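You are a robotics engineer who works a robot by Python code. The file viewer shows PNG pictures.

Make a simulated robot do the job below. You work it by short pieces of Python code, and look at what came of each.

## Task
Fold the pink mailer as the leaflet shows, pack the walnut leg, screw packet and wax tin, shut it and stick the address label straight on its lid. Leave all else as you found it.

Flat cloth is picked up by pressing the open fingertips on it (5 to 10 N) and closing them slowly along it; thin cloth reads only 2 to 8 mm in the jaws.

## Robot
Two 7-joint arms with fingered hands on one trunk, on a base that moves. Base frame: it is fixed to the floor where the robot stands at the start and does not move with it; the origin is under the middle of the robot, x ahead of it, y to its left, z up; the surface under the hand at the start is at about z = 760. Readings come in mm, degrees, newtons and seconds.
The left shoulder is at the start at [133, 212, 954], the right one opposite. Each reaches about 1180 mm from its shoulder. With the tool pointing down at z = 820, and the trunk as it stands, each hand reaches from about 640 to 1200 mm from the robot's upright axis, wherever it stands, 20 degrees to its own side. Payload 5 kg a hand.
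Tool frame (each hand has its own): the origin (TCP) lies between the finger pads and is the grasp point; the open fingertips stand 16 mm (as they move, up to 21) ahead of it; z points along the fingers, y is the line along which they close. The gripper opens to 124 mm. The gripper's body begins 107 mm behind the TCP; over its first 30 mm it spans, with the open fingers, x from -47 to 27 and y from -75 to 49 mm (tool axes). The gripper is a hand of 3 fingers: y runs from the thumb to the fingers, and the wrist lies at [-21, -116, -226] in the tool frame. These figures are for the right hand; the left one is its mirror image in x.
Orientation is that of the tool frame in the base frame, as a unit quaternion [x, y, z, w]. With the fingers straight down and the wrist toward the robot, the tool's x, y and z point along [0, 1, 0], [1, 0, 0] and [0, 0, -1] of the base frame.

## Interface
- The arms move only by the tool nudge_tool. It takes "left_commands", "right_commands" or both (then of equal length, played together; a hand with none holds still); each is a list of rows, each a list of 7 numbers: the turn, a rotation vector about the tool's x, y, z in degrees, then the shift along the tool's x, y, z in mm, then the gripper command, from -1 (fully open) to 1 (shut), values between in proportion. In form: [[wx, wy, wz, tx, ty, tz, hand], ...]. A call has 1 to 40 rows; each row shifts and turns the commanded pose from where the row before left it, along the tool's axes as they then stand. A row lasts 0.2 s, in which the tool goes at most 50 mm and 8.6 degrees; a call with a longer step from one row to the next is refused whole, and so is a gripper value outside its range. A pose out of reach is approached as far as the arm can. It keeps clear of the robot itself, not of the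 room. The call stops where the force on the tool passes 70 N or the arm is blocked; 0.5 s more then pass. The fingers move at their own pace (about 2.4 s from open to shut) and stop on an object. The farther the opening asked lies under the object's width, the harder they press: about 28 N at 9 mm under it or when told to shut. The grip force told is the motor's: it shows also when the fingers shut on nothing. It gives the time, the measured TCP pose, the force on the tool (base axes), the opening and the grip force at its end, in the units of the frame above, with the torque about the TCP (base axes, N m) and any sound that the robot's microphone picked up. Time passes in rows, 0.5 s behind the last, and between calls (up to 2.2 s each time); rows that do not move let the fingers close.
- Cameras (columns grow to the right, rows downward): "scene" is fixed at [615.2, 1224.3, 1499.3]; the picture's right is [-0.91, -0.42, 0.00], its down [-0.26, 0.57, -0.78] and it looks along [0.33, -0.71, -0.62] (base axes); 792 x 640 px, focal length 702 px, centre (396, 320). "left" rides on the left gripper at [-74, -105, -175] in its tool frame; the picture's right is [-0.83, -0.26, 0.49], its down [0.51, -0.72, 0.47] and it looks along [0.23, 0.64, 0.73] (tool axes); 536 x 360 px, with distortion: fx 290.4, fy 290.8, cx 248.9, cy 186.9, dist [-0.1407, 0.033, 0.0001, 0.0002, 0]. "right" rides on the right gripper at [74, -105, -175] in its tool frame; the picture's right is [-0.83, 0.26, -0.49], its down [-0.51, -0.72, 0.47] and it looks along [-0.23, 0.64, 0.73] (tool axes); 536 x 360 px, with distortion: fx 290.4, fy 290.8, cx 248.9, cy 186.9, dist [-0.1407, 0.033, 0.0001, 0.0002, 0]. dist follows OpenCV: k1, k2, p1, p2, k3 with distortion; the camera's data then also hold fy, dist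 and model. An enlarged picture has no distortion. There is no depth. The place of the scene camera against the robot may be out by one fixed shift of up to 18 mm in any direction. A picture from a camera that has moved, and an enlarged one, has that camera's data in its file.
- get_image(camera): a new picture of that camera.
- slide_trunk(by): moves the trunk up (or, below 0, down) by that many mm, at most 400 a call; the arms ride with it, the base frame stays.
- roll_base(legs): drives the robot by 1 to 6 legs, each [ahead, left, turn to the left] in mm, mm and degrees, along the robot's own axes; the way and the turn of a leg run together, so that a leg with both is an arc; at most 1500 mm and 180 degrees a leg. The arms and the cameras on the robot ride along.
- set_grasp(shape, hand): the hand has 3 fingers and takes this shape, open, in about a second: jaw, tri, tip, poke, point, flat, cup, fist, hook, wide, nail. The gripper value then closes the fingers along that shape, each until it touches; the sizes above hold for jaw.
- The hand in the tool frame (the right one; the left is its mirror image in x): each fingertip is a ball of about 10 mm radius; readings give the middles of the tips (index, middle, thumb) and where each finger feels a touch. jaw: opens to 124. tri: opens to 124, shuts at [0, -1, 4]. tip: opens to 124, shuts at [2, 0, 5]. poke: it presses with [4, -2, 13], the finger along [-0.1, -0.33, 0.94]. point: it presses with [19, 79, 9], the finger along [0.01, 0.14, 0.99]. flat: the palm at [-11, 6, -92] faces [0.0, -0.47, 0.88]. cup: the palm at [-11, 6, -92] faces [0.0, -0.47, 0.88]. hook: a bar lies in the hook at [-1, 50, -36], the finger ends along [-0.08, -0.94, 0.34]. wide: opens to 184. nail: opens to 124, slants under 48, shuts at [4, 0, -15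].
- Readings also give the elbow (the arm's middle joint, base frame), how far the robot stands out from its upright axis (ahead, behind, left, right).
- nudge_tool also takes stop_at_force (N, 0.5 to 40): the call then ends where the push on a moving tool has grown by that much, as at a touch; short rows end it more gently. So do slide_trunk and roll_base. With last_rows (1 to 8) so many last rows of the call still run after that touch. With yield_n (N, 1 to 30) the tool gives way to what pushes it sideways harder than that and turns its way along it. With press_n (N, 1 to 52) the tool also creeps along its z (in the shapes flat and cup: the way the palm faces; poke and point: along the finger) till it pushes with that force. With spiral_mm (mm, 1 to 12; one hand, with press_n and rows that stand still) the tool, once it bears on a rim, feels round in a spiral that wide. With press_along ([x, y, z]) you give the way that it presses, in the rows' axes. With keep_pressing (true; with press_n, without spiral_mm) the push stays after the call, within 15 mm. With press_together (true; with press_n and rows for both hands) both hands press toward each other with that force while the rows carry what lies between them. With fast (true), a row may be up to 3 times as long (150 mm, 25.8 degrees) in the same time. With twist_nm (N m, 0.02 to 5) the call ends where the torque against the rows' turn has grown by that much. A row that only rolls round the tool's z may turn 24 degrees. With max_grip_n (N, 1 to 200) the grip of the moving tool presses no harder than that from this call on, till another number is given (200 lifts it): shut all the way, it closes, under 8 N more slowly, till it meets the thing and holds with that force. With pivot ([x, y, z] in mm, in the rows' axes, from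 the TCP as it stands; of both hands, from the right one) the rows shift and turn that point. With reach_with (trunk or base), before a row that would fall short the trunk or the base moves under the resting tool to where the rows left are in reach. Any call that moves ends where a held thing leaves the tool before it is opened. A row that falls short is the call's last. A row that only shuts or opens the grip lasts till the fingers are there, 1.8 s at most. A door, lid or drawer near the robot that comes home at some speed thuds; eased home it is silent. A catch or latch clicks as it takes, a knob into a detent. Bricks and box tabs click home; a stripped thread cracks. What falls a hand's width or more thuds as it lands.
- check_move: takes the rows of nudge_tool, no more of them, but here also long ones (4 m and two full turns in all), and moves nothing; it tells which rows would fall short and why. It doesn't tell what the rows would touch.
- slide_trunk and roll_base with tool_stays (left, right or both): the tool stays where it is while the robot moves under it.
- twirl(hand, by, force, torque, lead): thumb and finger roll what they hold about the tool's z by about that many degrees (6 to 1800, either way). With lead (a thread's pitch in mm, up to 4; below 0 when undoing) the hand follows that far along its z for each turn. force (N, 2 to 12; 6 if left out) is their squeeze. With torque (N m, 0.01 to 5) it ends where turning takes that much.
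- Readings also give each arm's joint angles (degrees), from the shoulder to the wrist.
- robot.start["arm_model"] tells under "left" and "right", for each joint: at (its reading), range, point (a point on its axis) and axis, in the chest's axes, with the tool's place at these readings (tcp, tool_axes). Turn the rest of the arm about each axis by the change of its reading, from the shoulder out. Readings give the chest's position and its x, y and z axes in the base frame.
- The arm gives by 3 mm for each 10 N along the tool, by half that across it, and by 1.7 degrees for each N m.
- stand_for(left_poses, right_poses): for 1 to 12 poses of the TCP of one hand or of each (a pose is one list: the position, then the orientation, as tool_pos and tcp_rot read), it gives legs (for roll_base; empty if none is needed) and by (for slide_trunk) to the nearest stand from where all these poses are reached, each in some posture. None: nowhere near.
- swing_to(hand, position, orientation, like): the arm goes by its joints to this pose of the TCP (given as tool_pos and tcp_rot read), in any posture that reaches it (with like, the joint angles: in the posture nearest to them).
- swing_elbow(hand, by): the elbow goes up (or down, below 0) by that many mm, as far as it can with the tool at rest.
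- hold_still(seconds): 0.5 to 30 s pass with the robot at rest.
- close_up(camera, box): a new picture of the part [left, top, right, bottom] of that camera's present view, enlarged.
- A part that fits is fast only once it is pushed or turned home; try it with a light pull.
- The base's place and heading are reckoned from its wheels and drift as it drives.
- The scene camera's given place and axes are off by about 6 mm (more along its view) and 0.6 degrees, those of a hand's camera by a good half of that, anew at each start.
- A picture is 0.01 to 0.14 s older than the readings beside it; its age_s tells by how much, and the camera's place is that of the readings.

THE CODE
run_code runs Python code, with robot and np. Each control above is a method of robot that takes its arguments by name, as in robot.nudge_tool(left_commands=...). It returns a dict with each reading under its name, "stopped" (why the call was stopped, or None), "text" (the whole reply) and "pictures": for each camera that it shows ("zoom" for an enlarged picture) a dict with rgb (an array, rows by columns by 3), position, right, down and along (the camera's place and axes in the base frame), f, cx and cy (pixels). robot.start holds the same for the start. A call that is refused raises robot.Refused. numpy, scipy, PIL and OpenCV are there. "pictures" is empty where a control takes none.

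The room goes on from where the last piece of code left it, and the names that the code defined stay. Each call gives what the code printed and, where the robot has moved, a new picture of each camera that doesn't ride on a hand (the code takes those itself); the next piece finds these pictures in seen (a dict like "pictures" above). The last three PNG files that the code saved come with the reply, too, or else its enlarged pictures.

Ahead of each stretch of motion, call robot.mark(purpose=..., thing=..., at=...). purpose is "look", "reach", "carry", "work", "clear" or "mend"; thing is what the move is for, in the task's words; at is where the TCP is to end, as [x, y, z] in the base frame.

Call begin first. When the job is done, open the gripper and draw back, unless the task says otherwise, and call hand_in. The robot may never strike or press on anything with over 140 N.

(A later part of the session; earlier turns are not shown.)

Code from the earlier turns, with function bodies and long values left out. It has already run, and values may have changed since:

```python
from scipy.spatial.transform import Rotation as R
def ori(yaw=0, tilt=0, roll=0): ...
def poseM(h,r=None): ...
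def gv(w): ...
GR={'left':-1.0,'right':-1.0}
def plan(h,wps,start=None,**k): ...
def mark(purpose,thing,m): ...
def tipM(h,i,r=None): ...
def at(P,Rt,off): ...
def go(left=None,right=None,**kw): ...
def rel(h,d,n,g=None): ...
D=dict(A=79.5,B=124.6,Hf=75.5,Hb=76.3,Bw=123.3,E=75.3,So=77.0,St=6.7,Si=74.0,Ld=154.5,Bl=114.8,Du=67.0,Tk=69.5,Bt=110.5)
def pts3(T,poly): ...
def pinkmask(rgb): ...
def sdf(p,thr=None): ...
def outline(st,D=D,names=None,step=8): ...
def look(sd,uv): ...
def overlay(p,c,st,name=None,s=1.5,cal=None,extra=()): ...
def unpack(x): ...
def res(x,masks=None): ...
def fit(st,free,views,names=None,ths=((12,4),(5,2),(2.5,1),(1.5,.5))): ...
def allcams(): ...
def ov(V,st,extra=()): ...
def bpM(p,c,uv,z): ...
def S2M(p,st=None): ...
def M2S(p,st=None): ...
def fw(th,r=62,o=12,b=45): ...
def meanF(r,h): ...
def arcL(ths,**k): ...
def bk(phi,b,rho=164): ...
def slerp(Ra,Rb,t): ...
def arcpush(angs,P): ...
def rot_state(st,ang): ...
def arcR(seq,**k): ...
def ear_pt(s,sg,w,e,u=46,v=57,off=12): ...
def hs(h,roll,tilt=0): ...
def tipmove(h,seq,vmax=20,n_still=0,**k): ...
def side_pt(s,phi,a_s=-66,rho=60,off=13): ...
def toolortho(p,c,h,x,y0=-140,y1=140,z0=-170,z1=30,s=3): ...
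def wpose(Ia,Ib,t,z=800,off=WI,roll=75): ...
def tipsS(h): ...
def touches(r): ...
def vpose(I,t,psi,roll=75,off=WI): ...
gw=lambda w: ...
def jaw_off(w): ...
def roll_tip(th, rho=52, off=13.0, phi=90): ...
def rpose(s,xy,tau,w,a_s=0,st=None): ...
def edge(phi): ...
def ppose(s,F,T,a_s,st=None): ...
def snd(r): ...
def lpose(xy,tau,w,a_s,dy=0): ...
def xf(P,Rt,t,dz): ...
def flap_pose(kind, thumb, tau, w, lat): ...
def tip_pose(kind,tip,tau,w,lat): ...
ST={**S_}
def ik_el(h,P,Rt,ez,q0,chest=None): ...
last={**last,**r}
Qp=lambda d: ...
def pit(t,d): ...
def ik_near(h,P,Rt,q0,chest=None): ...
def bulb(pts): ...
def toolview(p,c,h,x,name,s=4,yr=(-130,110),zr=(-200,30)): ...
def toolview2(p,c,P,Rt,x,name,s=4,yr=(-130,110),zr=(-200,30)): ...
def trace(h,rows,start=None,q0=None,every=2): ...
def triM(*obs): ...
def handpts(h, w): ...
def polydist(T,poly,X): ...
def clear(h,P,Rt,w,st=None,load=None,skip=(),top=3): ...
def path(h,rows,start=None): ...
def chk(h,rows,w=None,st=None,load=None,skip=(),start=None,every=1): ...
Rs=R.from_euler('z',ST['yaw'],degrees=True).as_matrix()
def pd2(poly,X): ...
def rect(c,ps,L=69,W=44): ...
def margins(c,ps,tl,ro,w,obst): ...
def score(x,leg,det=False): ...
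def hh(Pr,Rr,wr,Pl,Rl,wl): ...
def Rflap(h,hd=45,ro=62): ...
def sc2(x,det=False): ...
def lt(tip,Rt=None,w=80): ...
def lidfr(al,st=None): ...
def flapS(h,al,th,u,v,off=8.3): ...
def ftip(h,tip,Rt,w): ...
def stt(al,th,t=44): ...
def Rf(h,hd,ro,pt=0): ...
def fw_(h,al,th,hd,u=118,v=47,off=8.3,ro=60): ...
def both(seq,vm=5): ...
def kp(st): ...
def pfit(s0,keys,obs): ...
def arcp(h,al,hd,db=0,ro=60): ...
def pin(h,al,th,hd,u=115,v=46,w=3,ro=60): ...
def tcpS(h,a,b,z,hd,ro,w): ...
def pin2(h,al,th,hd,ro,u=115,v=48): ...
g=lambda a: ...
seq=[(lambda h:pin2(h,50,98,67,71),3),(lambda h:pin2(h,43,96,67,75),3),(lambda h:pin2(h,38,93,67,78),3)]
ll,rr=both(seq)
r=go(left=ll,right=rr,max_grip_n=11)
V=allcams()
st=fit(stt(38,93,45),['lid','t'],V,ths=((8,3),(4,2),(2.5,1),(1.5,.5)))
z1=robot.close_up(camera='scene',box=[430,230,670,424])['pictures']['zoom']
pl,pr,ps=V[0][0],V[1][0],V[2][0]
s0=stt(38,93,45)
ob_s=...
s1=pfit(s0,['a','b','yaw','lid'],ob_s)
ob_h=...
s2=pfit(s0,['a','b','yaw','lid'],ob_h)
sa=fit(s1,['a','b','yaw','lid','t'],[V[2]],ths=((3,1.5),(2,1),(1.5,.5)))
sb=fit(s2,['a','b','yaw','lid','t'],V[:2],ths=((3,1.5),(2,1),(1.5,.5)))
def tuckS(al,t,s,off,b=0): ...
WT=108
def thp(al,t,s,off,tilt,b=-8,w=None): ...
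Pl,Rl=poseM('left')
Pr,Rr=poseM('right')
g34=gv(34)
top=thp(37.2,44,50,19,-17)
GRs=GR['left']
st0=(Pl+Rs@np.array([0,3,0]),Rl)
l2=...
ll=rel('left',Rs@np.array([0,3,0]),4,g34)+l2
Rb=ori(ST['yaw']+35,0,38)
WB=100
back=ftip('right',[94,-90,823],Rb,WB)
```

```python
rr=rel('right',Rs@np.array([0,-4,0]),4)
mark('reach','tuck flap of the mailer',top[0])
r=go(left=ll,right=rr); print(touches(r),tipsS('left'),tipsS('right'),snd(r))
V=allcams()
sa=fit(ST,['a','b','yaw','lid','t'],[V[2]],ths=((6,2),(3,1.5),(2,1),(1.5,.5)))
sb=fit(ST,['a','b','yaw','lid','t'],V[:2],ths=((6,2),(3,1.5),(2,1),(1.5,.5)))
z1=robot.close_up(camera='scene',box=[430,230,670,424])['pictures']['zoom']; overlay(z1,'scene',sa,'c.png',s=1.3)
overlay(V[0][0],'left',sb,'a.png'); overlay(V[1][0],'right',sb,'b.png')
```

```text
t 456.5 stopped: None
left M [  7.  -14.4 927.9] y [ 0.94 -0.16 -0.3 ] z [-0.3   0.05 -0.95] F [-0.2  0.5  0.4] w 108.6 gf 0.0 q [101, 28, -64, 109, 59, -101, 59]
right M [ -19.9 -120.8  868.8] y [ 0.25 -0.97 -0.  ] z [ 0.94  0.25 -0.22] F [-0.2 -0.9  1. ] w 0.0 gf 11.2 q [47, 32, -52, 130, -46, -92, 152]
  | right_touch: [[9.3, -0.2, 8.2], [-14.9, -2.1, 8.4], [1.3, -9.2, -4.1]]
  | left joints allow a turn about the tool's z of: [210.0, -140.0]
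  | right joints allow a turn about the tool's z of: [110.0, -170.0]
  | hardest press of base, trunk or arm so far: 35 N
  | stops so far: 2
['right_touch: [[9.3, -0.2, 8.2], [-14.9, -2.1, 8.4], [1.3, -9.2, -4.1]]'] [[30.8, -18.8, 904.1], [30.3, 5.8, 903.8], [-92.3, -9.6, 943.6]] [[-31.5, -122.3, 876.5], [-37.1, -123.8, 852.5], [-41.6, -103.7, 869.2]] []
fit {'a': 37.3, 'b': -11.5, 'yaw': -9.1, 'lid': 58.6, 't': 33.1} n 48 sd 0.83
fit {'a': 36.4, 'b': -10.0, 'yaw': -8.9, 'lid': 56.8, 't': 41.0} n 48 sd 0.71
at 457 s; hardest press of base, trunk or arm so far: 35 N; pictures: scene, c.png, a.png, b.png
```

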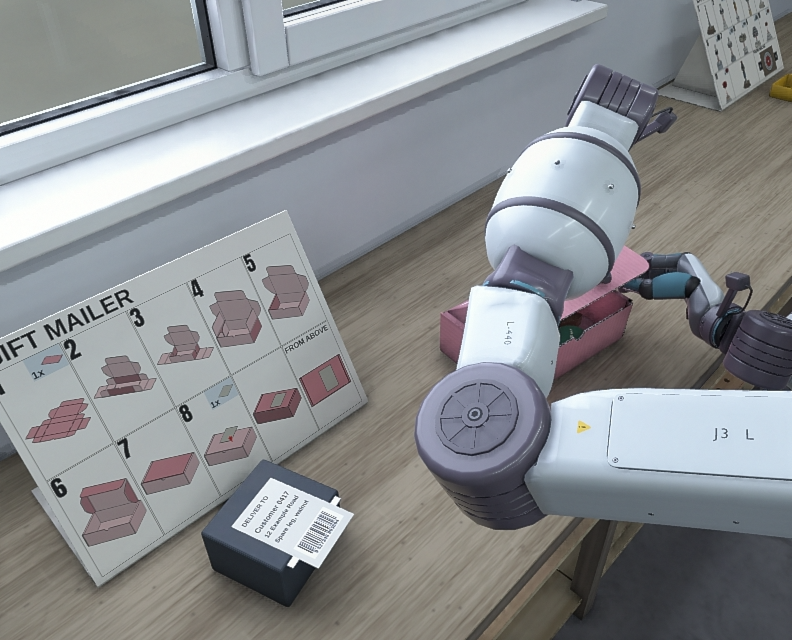

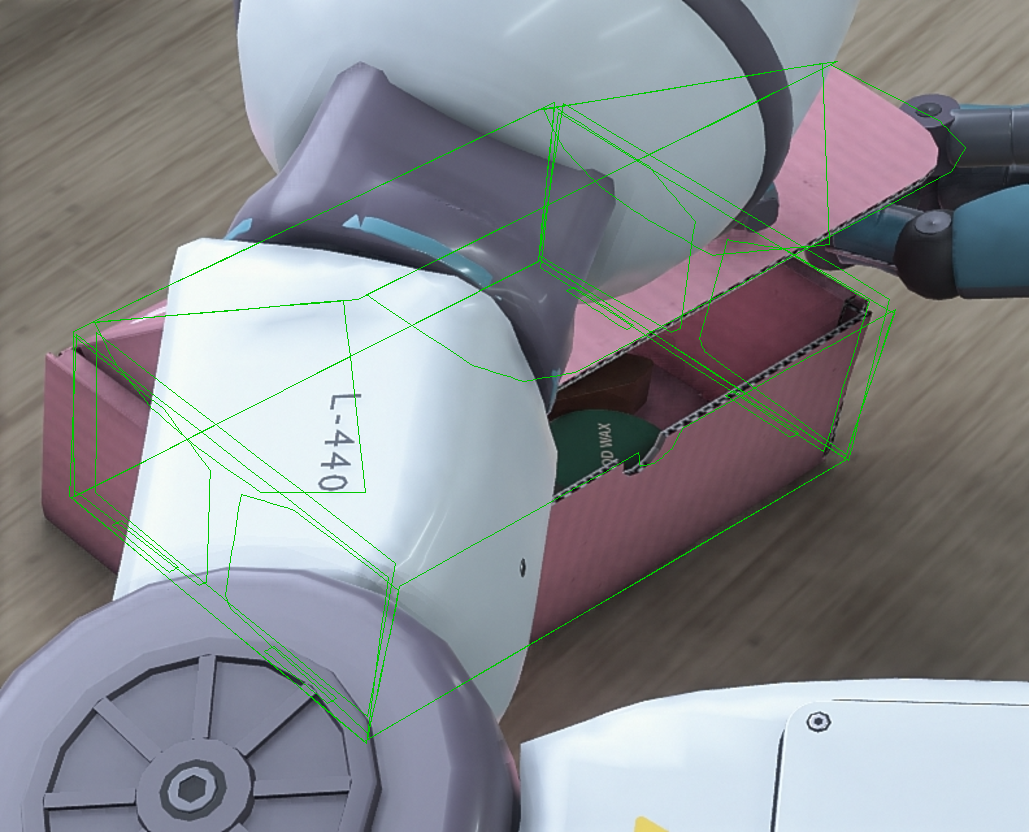

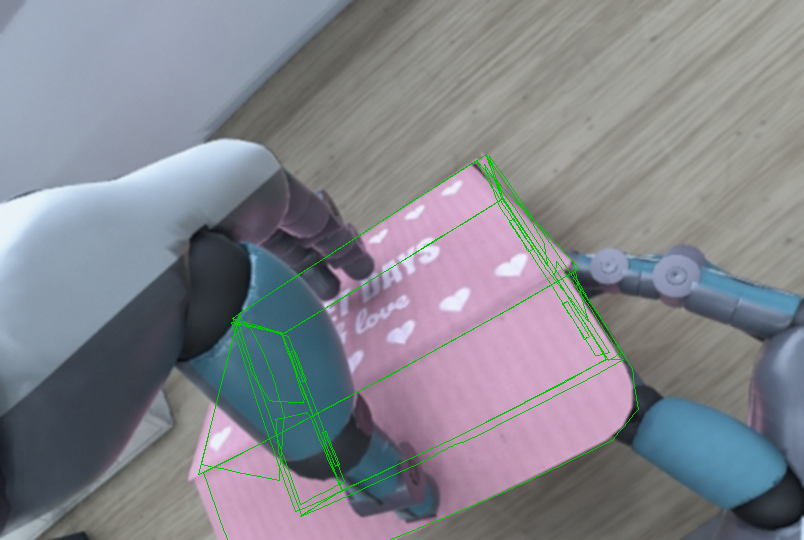

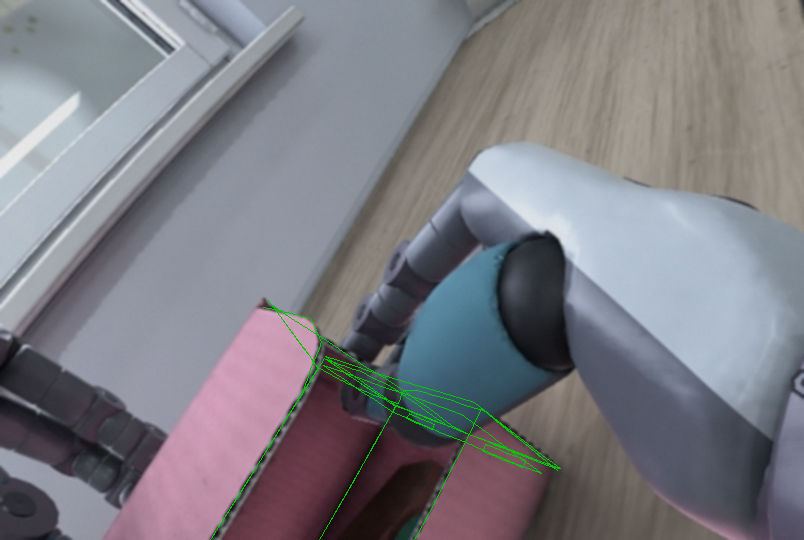

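```python
pl,pr=V[0][0],V[1][0]
ob_h=[(pl,'left','lL',np.array([190,479])/1.5),(pl,'left','lR',np.array([571,268])/1.5),(pl,'left','hR',np.array([471,166])/1.5),(pr,'right','lR',np.array([264,302])/1.5),(pr,'right','fRb',np.array([556,470])/1.5)]
s2=pfit(ST,['a','b','yaw','lid'],ob_h)
ob_s=[(z1,'scene',n,np.array(uv)/1.3) for n,uv in (('kL',(49,352)),('kLb',(44,514)),('fR',(868,312)),('fRb',(826,456)))]
s1=pfit(s2,['a','b','yaw'],ob_s)
ST.update(a=37,b=-5.5,yaw=-8.3,lid=56.8,t=42)
Rs=R.from_euler('z',ST['yaw'],degrees=True).as_matrix()
Rb=ori(ST['yaw']+35,0,38); back=ftip('right',[96,-90,823],Rb,WB); preb=ftip('right',[106,-150,834],Rb,WB)
Pr,Rr=poseM('right'); GRs=GR['right']; GR['right']=g34
r2=plan('right',[(S2M([-80,-129,874]),Rr,g34,16),(S2M([-95,-190,890]),slerp(Rr,Rb,.15),gv(50),25),(S2M([-30,-240,890]),slerp(Rr,Rb,.6),gv(80),30),preb+(25,),back+(14,)],start=(Pr+Rs@np.array([0,-2,0]),Rr),wmax=8.3)
GR['right']=GRs
rr=rel('right',Rs@np.array([0,-2,0]),4,g34)+r2
print(len(rr)); chk('right',rr); print([hh(P,Rt,w,*poseM('left'),WT)[0] for P,Rt,w in path('right',rr)]); trace('right',rr,every=3)
print(robot.check_move(right_commands=rr)['text'])
```

```text
{'a': 35.3, 'b': -6.7, 'yaw': -8.1, 'lid': 55.7} [ 2.1  0.3  0.7 -0.6  0.1 -1.6 -2.  -0.1  0.1  2.2]
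{'a': 40.3, 'b': -1.1, 'yaw': -7.1} [ 0.  -1.   2.8  0.3  0.3 -0.8 -3.   2.1]
27
0 [ -40. -123.  869.] [(6, 'dR', 'thumbtip'), (14, 'oR', 'middletip'), (17, 'efR', 'middletip')] bulb 171 
1 [ -40. -123.  869.] [(5, 'dR', 'thumbtip'), (14, 'oR', 'middletip'), (18, 'efR', 'middletip')] bulb 171 
2 [ -40. -124.  869.] [(5, 'dR', 'thumbtip'), (14, 'oR', 'middletip'), (18, 'efR', 'middletip')] bulb 171 
3 [ -40. -124.  869.] [(4, 'dR', 'thumbtip'), (15, 'oR', 'middletip'), (19, 'efR', 'middletip')] bulb 171 
4 [ -53. -126.  871.] [(4, 'dR', 'thumbtip'), (17, 'oR', 'middletip'), (20, 'efR', 'middletip')] bulb 181 
5 [ -67. -127.  872.] [(12, 'dR', 'thumbtip'), (19, 'oR', 'middletip'), (22, 'efR', 'middletip')] bulb 191 
6 [ -80. -129.  874.] [(21, 'oR', 'middletip'), (24, 'dR', 'thumbtip'), (24, 'f', 'thumbtip')] bulb 201 
7 [ -85. -149.  879.] [(30, 'f', 'thumbtip'), (30, 'oR', 'thumbtip'), (31, 'efR', 'thumbtip')] bulb 217 
8 [ -90. -170.  885.] [(40, 'f', 'thumbtip'), (40, 'oR', 'thumbtip'), (42, 'efR', 'thumbtip')] bulb 235 
9 [ -95. -190.  890.] [(56, 'f', 'thumbtip'), (56, 'oR', 'thumbtip'), (57, 't', 'thumbtip')] bulb 256 
10 [ -84. -198.  890.] [(59, 'f', 'thumbtip'), (59, 'oR', 'thumbtip'), (60, 'efR', 'thumbtip')] bulb 267 
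11 [ -73. -207.  890.] [(63, 'oR', 'thumbtip'), (64, 'f', 'thumbtip'), (65, 'efR', 'thumbtip')] bulb 279 
12 [ -62. -215.  890.] [(70, 'oR', 'thumbtip'), (71, 'f', 'thumbtip'), (73, 'efR', 'thumbtip')] bulb 292 
13 [ -52. -223.  890.] [(80, 'oR', 'thumbtip'), (81, 'f', 'thumbtip'), (82, 'efR', 'thumbtip')] bulb 302 
14 [ -41. -232.  890.] [(91, 'oR', 'thumbtip'), (93, 'f', 'thumbtip'), (94, 'efR', 'thumbtip')] bulb 309 
15 [ -30. -240.  890.] [(104, 'oR', 'thumbtip'), (106, 'f', 'thumbtip'), (107, 'efR', 'thumbtip')] bulb 314 
16 [ -14. -232.  880.] [(96, 'dR', 'indextip'), (96, 'lid', 'indextip'), (98, 'oR', 'indextip')] bulb 303 
17 [   1. -224.  871.] [(80, 'oR', 'indextip'), (82, 'dR', 'indextip'), (82, 'lid', 'indextip')] bulb 295 
18 [  17. -216.  861.] [(63, 'oR', 'indextip'), (65, 'ekR', 'indextip'), (66, 'k', 'indextip')] bulb 281 
19 [  32. -208.  852.] [(45, 'oR', 'indextip'), (47, 'ekR', 'indextip'), (47, 'k', 'indextip')] bulb 270 
20 [  48. -200.  842.] [(30, 'oR', 'indextip'), (31, 'ekR', 'indextip'), (31, 'k', 'indextip')] bulb 264 
21 [  63. -192.  832.] [(23, 'ekR', 'indextip'), (23, 'k', 'indextip'), (24, 'oR', 'indextip')] bulb 259 
22 [  61. -180.  830.] [(14, 'ekR', 'indextip'), (14, 'k', 'indextip'), (16, 'oR', 'indextip')] bulb 257 
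23 [  59. -168.  828.] [(7, 'ekR', 'indextip'), (7, 'k', 'indextip'), (10, 'oR', 'indextip')] bulb 255 
24 [  57. -156.  826.] [(5, 'k', 'indextip'), (8, 'ekR', 'indextip'), (9, 'lid', 'indextip')] bulb 253 
25 [  55. -144.  824.] [(3, 'k', 'indextip'), (8, 'lid', 'indextip'), (14, 'dR', 'indextip')] bulb 251 
26 [  53. -132.  821.] [(2, 'k', 'indextip'), (9, 'lid', 'indextip'), (19, 'dR', 'indextip')] bulb 249 
[86, 86, 87, 87, 88, 89, 92, 108, 125, 142, 151, 160, 171, 183, 191, 192, 178, 166, 156, 149, 145, 143, 134, 126, 117, 110, 104]
0 [ -20. -121.  869.] [ 47.  32. -52. 130. -46. -92. 152.] 0.0 el [-460. -445.  773.] (array([-348., -246.,  825.]), 171)
3 [ -20. -123.  869.] [ 47.  32. -52. 130. -46. -92. 153.] 0.0 el [-461. -447.  774.] (array([-349., -248.,  825.]), 171)
6 [ -61. -122.  874.] [ 44.  33. -54. 134. -49. -95. 152.] 0.0 el [-482. -452.  771.] (array([-380., -249.,  826.]), 201)
9 [ -84. -180.  890.] [ 42.  54. -50. 143. -36. -81. 153.] 0.0 el [-516. -587.  877.] (array([-410., -378.,  891.]), 256)
12 [ -56. -209.  890.] [ 48.  73. -48. 139. -19. -50. 152.] 0.0 el [-524. -667. 1019.] (array([-387., -483.,  975.]), 292)
15 [ -27. -239.  890.] [ 66.  81. -58. 128.  12. -19. 122.] 0.0 el [-518. -686. 1098.] (array([-342., -545., 1035.]), 314)
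18 [  22. -222.  861.] [ 92.  72. -78. 112.  93. -19.  34.] 0.0 el [-436. -664. 1092.] (array([-243., -544., 1036.]), 281)
21 [  72. -205.  832.] [ 93.  59. -73.  94. 112. -44.   2.] 0.0 el [-346. -610. 1053.] (array([-136., -512., 1019.]), 259)
24 [  71. -169.  826.] [ 94.  57. -74.  95. 108. -42.   7.] 0.0 el [-331. -599. 1048.] (array([-128., -487., 1013.]), 253)
26 [  70. -144.  821.] [ 95.  55. -76.  96. 106. -40.  10.] 0.0 el [-321. -590. 1045.] (array([-123., -470., 1009.]), 249)
every row is in reach
right fingertips at the last pose, as now bent (base frame): [[763.0, 213.0, 823.0], [765.0, 193.0, 807.0], [744.0, 204.0, 818.0]]
at 457 s; hardest press of base, trunk or arm so far: 35 N; pictures: scene
```

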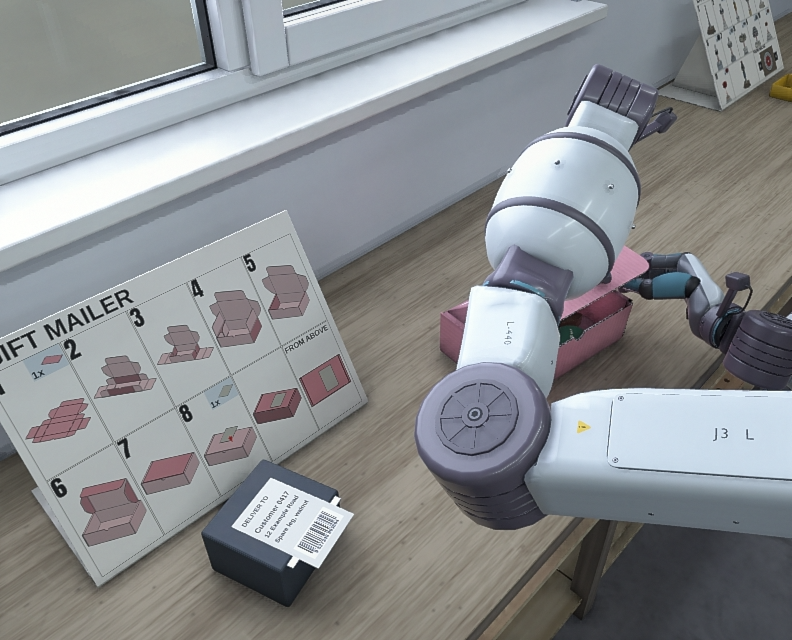

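```python
back=ftip('right',[98,-90,823],Rb,WB); preb=ftip('right',[109,-150,834],Rb,WB)
GRs=GR['right']; GR['right']=g34
r2=plan('right',[(S2M([-80,-124,874]),Rr,g34,16),(S2M([-92,-185,888]),slerp(Rr,Rb,.18),gv(50),25),(S2M([-20,-225,880]),slerp(Rr,Rb,.62),gv(80),30),preb+(25,),back+(14,)],start=(Pr,Rr),wmax=8.3)
GR['right']=GRs
rr=[[0,0,0,0,0,0,g34]]+r2
print([clear('right',P,Rt,w)[0][0] for P,Rt,w in path('right',rr)])
mark('reach','back wall of the mailer',back[0])
r=go(right=rr); print(touches(r),tipsS('left'),tipsS('right'),snd(r),r['left_ft_force'])
V=allcams()
sb=fit(ST,['a','b','yaw','lid','t'],V[:2],ths=((6,2),(3,1.5),(2,1),(1.5,.5)))
z1=robot.close_up(camera='scene',box=[430,230,670,424])['pictures']['zoom']; overlay(z1,'scene',sb,'c.png',s=1.3)
overlay(V[0][0],'left',sb,'a.png'); overlay(V[1][0],'right',sb,'b.png')
```

```text
[6, 7, 15, 17, 29, 37, 52, 52, 54, 59, 67, 77, 88, 79, 61, 44, 31, 25, 16, 10, 8, 6, 4]
t 463.3 stopped: None
right M [  72.5 -145.1  819.6] y [0.89 0.45 0.  ] z [-0.28  0.55 -0.79] F [1.2 0.3 0. ] w 102.7 gf 0.0 q [94, 55, -76, 96, 106, -40, 9]
  | left_touch: [-, -, [0.2, -61.2, 12.9]]
  | right joints allow a turn about the tool's z of: [190.0, -160.0]
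  | hardest press of base, trunk or arm so far: 35 N
  | stops so far: 2
['left_touch: [-, -, [0.2, -61.2, 12.9]]'] [[32.0, -23.1, 904.5], [31.7, 1.5, 904.2], [-90.6, -11.3, 944.8]] [[98.2, -89.9, 821.2], [109.8, -105.9, 806.2], [4.3, -166.0, 816.1]] [] [-0.3, -0.2, -0.5]
fit {'a': 35.6, 'b': -7.7, 'yaw': -8.0, 'lid': 53.8, 't': 46.4} n 31 sd 0.66
at 463 s; hardest press of base, trunk or arm so far: 35 N; pictures: scene, c.png, a.png, b.png
```

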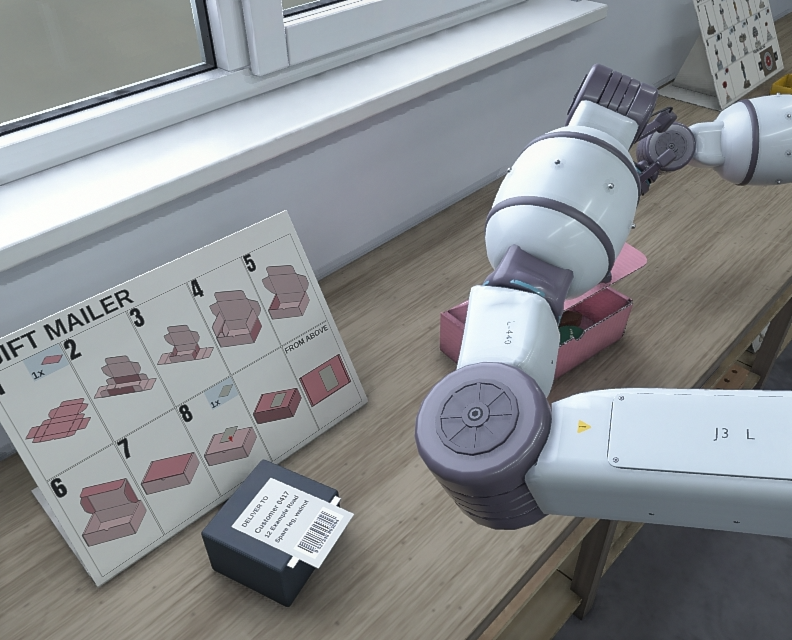

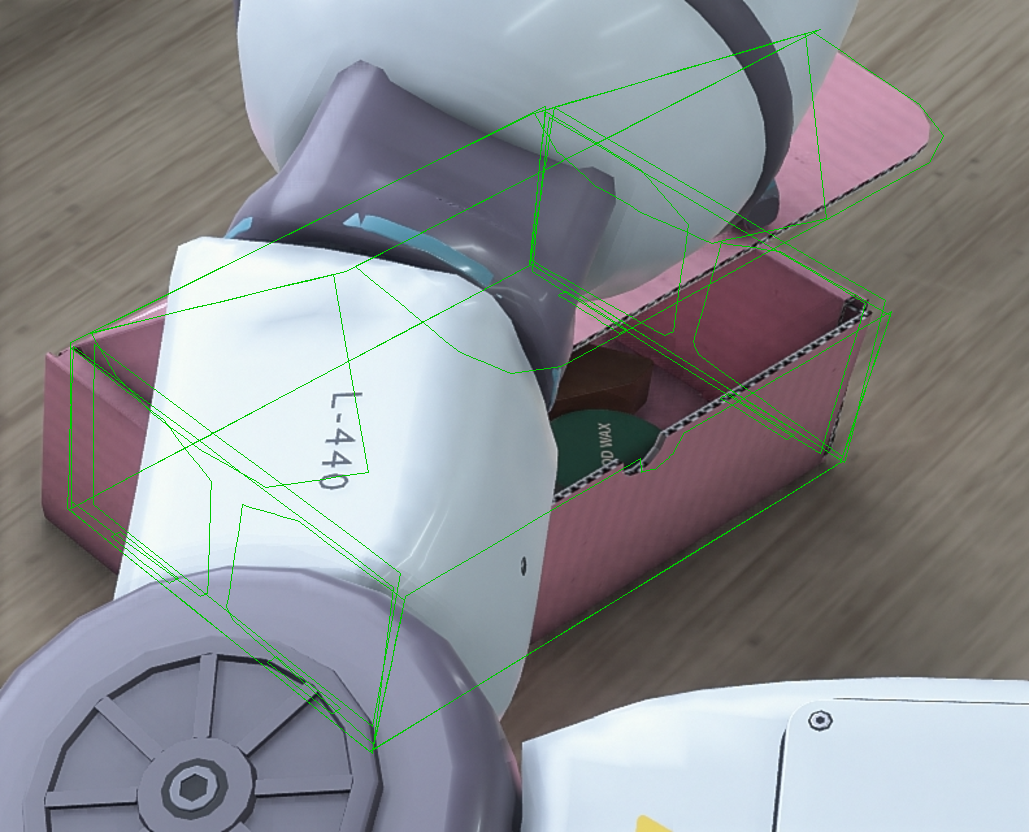

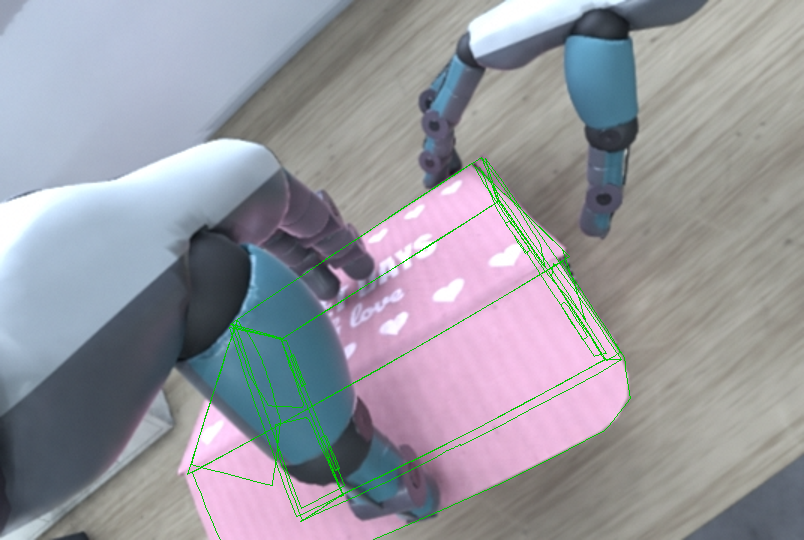

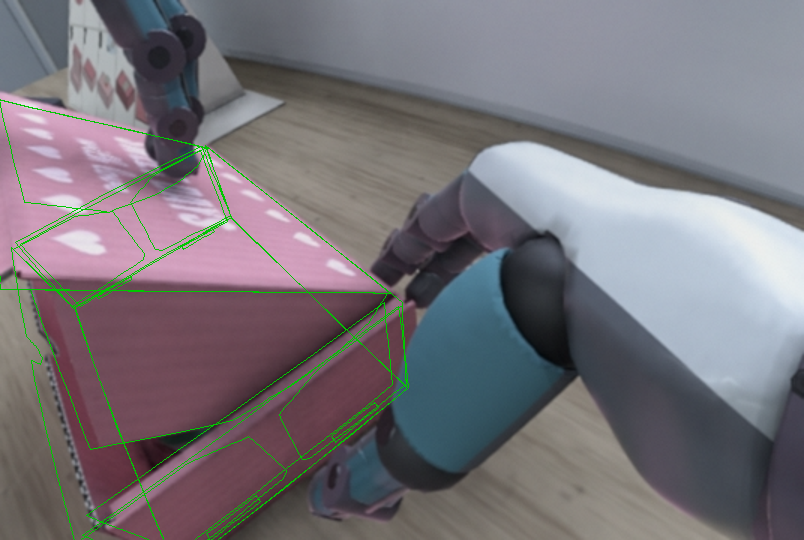

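```python
pl,pr=V[0][0],V[1][0]
ob=[(pl,'left','lL',np.array([180,471])/1.5),(pl,'left','lR',np.array([564,254])/1.5),(pl,'left','hR',np.array([471,165])/1.5),(pr,'right','lR',np.array([20,275])/1.5),(pr,'right','hR',np.array([392,293])/1.5),(pr,'right','fR',np.array([96,524])/1.5)]
ob+=[(z1,'scene',n,np.array(uv)/1.3) for n,uv in (('hL',(78,346)),('fR',(868,312)),('fRb',(826,456)))]
s1=pfit(ST,['a','b','yaw','lid','k','f'],ob)
s1['t']=46
sb=fit(s1,['a','b','yaw','lid','t','k','f'],V,ths=((2.5,1),(1.5,.5)))
overlay(z1,'scene',sb,'c.png',s=1.3)
overlay(V[0][0],'left',sb,'a.png'); overlay(V[1][0],'right',sb,'b.png')
al=180-sb['k']-sb['lid']; H,eu,en=lidfr(al,sb); d=M2S(tipM('left',2),sb)-H-D['Ld']*eu; tt=np.radians(sb['t']); print(al,d@(np.cos(tt)*eu+np.sin(tt)*en),d@(np.sin(tt)*eu-np.cos(tt)*en), M2S(tipM('right',0),sb))
```

```text
{'a': 41.3, 'b': -6.5, 'yaw': -7.8, 'lid': 49.9, 'k': 89.8, 'f': 88.0} [ 1.2  0.4 -1.  -1.1 -2.3 -1.3 -4.2 -0.5 -0.8 -2.1 -1.8 -0.5  1.4 -4.2
  0.8 -4.  -0.3  0.2]
fit {'a': 42.3, 'b': -8.0, 'yaw': -7.5, 'lid': 49.3, 't': 48.8, 'k': 90.4, 'f': 88.3} n 62 sd 0.72
40.3 55.39513649262948 13.424930209173704 [ 91.30659563 -89.45894167 821.22913137]
at 463 s; hardest press of base, trunk or arm so far: 35 N; pictures: c.png, a.png, b.png
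```

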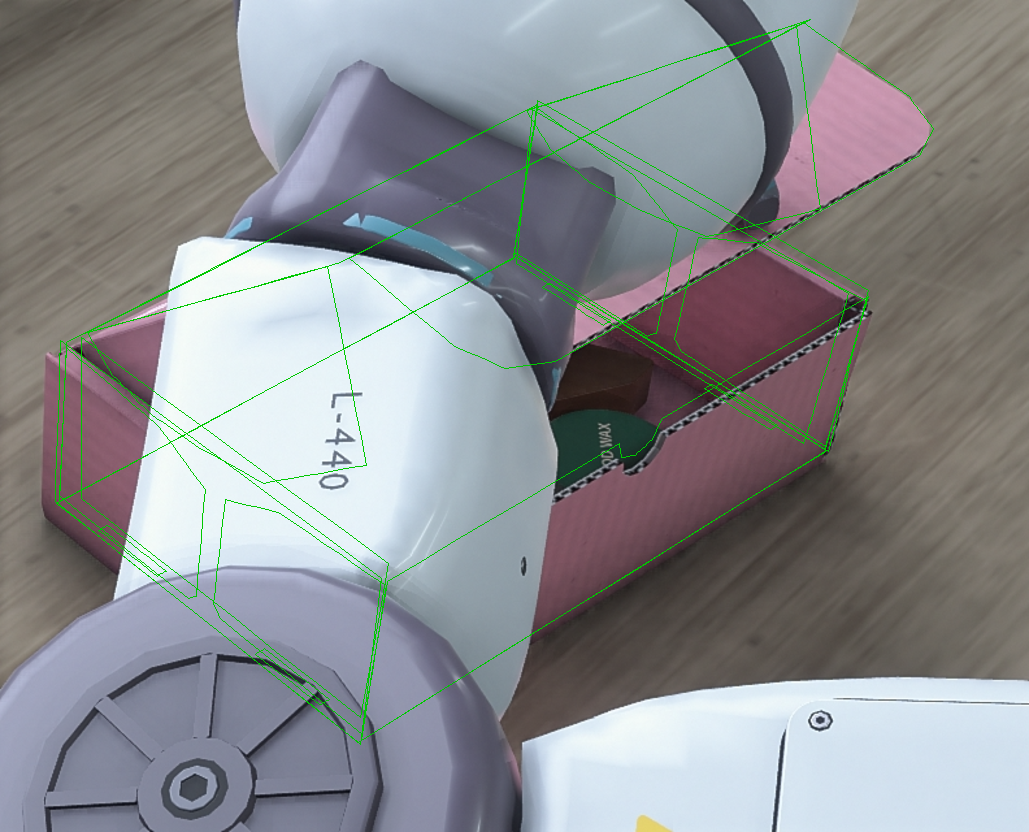

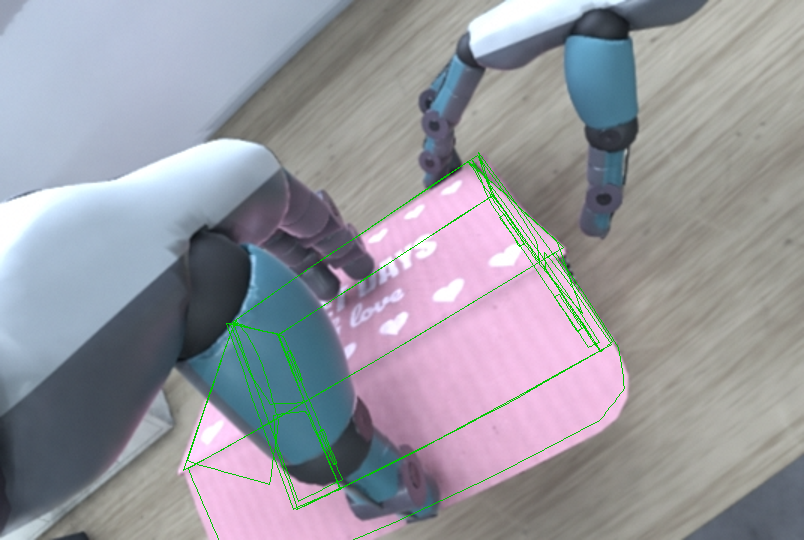

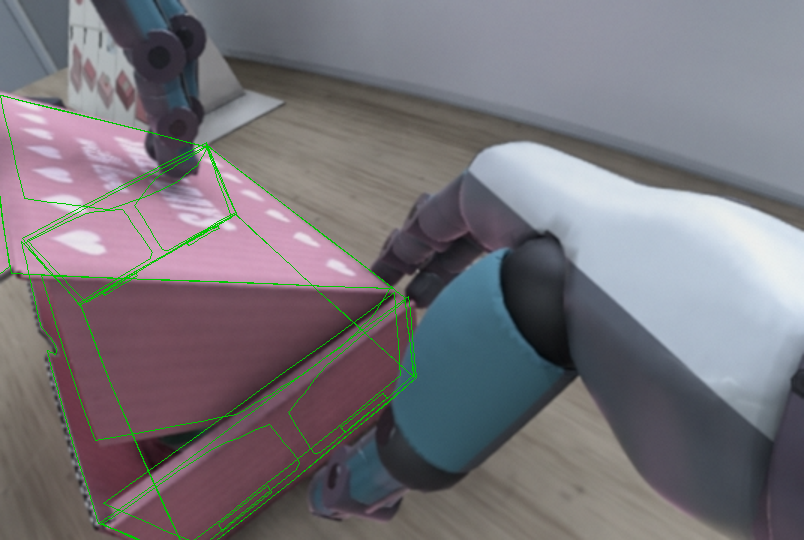

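```python
ST.update(a=41,b=-6,yaw=-7.7,k=89.5,f=87,lid=50.5,t=48)
Rs=R.from_euler('z',ST['yaw'],degrees=True).as_matrix()
bt=M2S(tipM('left',2))[1]; print(M2S(tipM('left',2)),tuckS(40,48,54,12.5))
wp=[thp(39.5,60,53,12,-14,bt)+(6,),thp(39,73,51.5,11,-11,bt)+(6,),thp(38,86,50,10,-8,bt)+(6,)]
ll=plan('left',wp)
print([clear('left',*w_[:2],WT,stt(a_,90,t_),skip=('t',))[0] for w_,a_,t_ in zip(wp,(39.5,39,38),(60,73,86))])
mark('work','tuck flap of the mailer',wp[-1][0])
r=go(left=ll); print(touches(r),tipsS('left'),snd(r),r['right_ft_force'])
V=allcams()
sb=fit(stt(38,90,86),['a','yaw','lid','t','k'],V[:2],ths=((8,3),(4,2),(2.5,1),(1.5,.5)))
z1=robot.close_up(camera='scene',box=[430,230,670,424])['pictures']['zoom']; overlay(z1,'scene',sb,'c.png',s=1.3)
overlay(V[0][0],'left',sb,'a.png'); overlay(V[1][0],'right',sb,'b.png')
```

```text
[-94.76528217 -10.41968514 944.83230999] [-94.12185498   0.         943.98263129]
[(1, 'lid', 'indextip'), (0, 'lid', 'indextip'), (1, 'lid', 'middletip')]
t 465.0 stopped: None
left M [ 17.7 -14.5 900.6] y [ 0.98 -0.13 -0.14] z [-0.14  0.02 -0.99] F [-2.1  0.3  3.3] w 106.6 gf 0.0 q [98, 30, -66, 113, 48, -96, 63]
  | left_touch: [-, -, [-0.8, -58.3, 9.2]]
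  | left joints allow a turn about the tool's z of: [220.0, -110.0]
  | hardest press of base, trunk or arm so far: 35 N
  | stops so far: 2
['left_touch: [-, -, [-0.8, -58.3, 9.2]]'] [[41.5, -19.8, 887.2], [40.7, 4.8, 886.8], [-86.4, -11.2, 906.5]] [] [-0.2, 0.6, 0.0]
fit {'a': 34.0, 'yaw': -6.7, 'lid': 55.8, 't': 86.8, 'k': 86.4} n 41 sd 0.73
at 465 s; hardest press of base, trunk or arm so far: 35 N; pictures: scene, c.png, a.png, b.png
```

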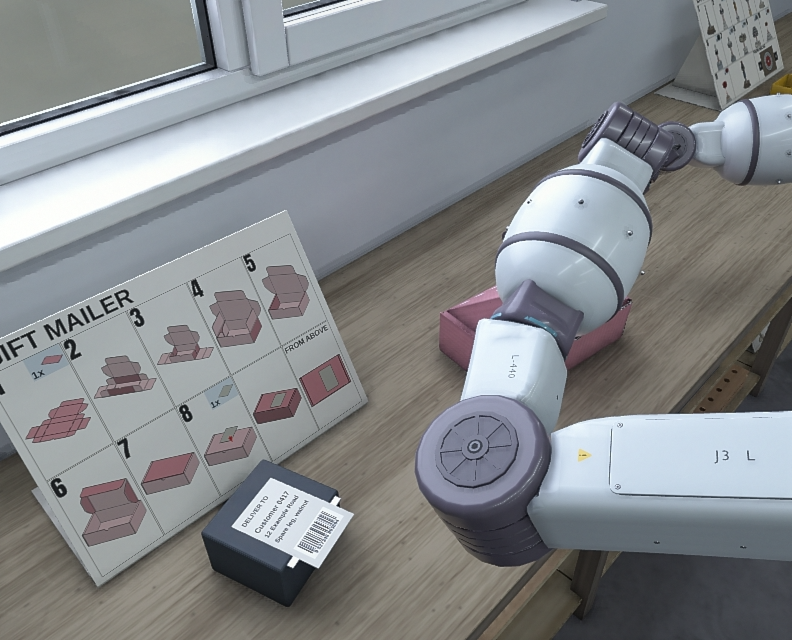

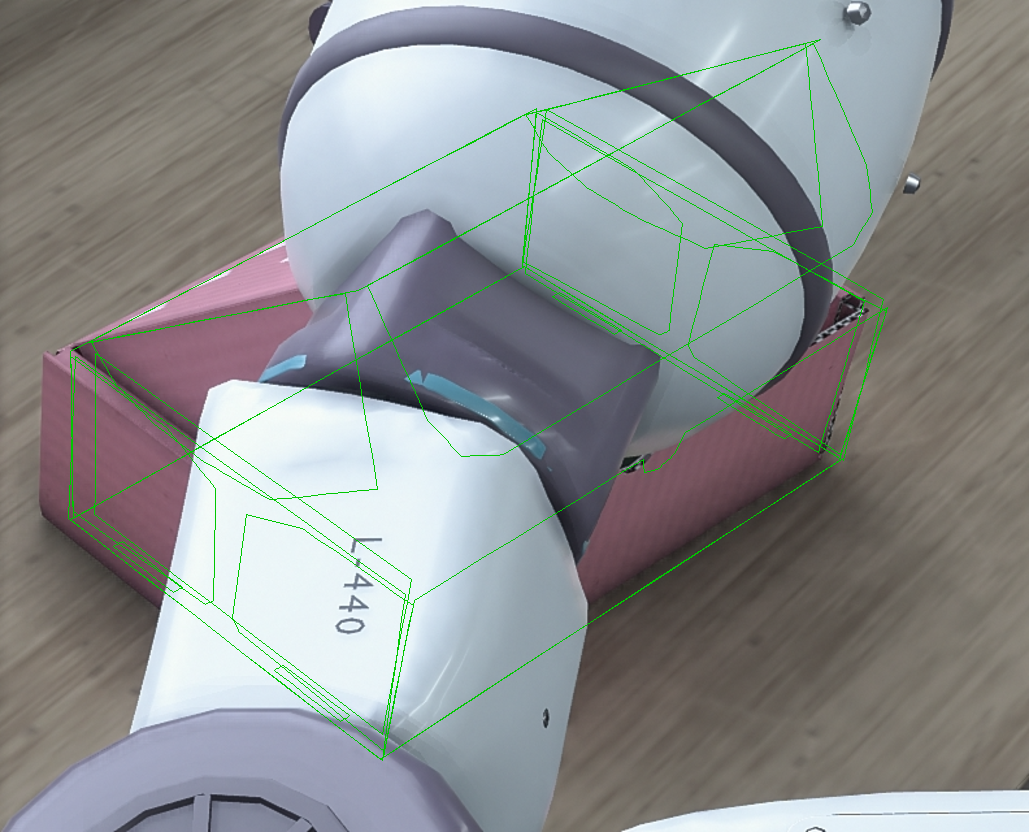

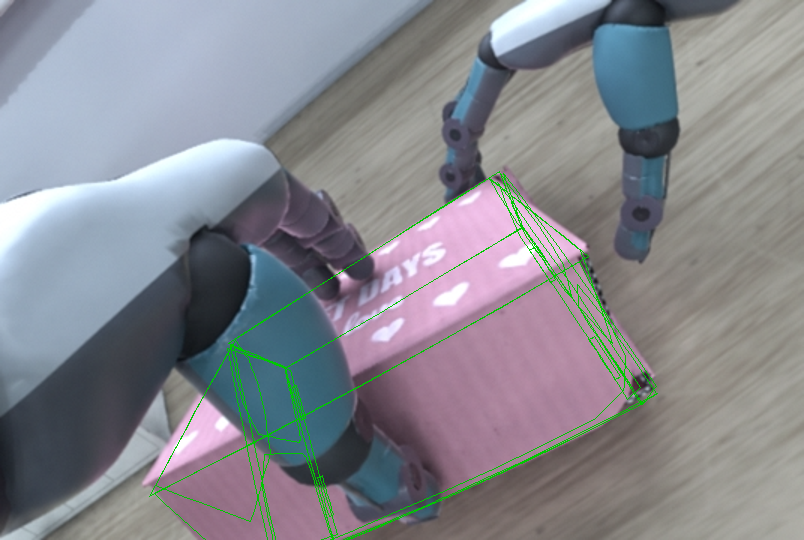

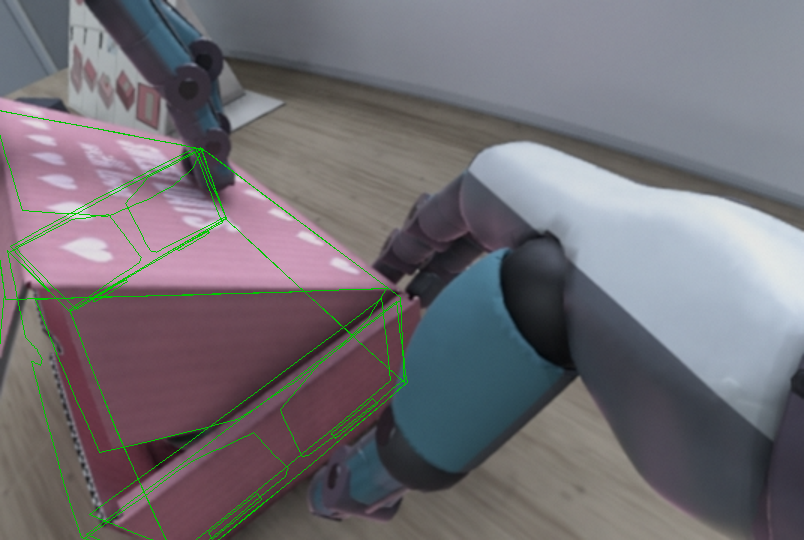

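```python
pl,pr=V[0][0],V[1][0]
ob=[(pl,'left','lL',np.array([145,485])/1.5),(pl,'left','lR',np.array([588,247])/1.5),(pl,'left','hR',np.array([489,178])/1.5),(pr,'right','lR',np.array([28,287])/1.5),(pr,'right','hR',np.array([396,290])/1.5),(pr,'right','fR',np.array([104,520])/1.5)]
ob+=[(z1,'scene',n,np.array(uv)/1.3) for n,uv in (('hL',(75,345)),('fR',(866,310)),('fRb',(824,454)))]
s1=pfit(ST,['a','b','yaw','lid','k','f'],ob)
al=180-s1['k']-s1['lid']; H,eu,en=lidfr(al,s1); d=M2S(tipM('left',2),s1)-H-D['Ld']*eu; rr_=np.hypot(d@eu,d@en); s_=np.sqrt(rr_**2-10**2); print(al,'s',s_,'t',np.degrees(np.arctan2(d@en,d@eu)+np.arctan2(10,s_)), M2S(tipM('right',0),s1))
ST.update(a=s1['a'],yaw=s1['yaw'],k=88.5)
bt=M2S(tipM('left',2))[1]
wp=[thp(37,97,s_-1,9.5,-4,bt)+(6,),thp(34,107,s_-2,9,0,bt)+(6,),thp(29,107,s_-2,9,3,bt)+(6,)]
print([clear('left',*w_[:2],WT,stt(a_,90,t_),skip=('t',))[0] for w_,a_,t_ in zip(wp,(37,34,29),(97,107,107))], tuckS(29,107,69,0))
ll=plan('left',wp)
mark('work','tuck flap of the mailer',wp[-1][0])
r=go(left=ll); print(touches(r),tipsS('left'),snd(r),r['right_ft_force'])
V=allcams(); sb=stt(29,90,107)
z1=robot.close_up(camera='scene',box=[430,230,670,424])['pictures']['zoom']; overlay(z1,'scene',sb,'c.png',s=1.3)
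overlay(V[0][0],'left',None,'a.png'); overlay(V[1][0],'right',None,'b.png')
```

```text
{'a': 40.9, 'b': -6.5, 'yaw': -7.1, 'lid': 53.1, 'k': 88.6, 'f': 89.0} [ 0.4  0.2 -2.7  0.2 -1.6 -2.1 -3.5  0.1 -1.1 -2.4 -1.9  0.7  1.9 -3.3
  0.  -5.   0.2 -0.1]
38.300000000000004 s 53.32640977404328 t 81.30951966197385 [ 92.07322176 -91.27874146 821.62913137]
[(2, 'lid', 'indextip'), (4, 'lid', 'thumb2'), (2, 'lid', 'thumb2')] [-68.80051978   0.         847.04837828]
t 467.0 stopped: None
left M [ 28.5 -14.1 871.2] y [ 0.99 -0.13  0.05] z [ 0.05 -0.01 -1.  ] F [-3.2  0.3  2.1] w 105.5 gf 0.0 q [94, 33, -70, 118, 34, -88, 66]
  | left_touch: [-, -, [0.3, -54.7, 5.5]]
  | right_touch: [[10.9, 54.2, 7.8], -, -]
  | left joints allow a turn about the tool's z of: [230.0, -100.0]
  | hardest press of base, trunk or arm so far: 35 N
  | stops so far: 2
['left_touch: [-, -, [0.3, -54.7, 5.5]]', 'right_touch: [[10.9, 54.2, 7.8], -, -]'] [[53.6, -18.2, 870.3], [52.9, 6.4, 869.7], [-74.7, -9.2, 864.8]] [] [2.6, -1.1, 0.3]
at 467 s; hardest press of base, trunk or arm so far: 35 N; pictures: scene, c.png, a.png, b.png
```

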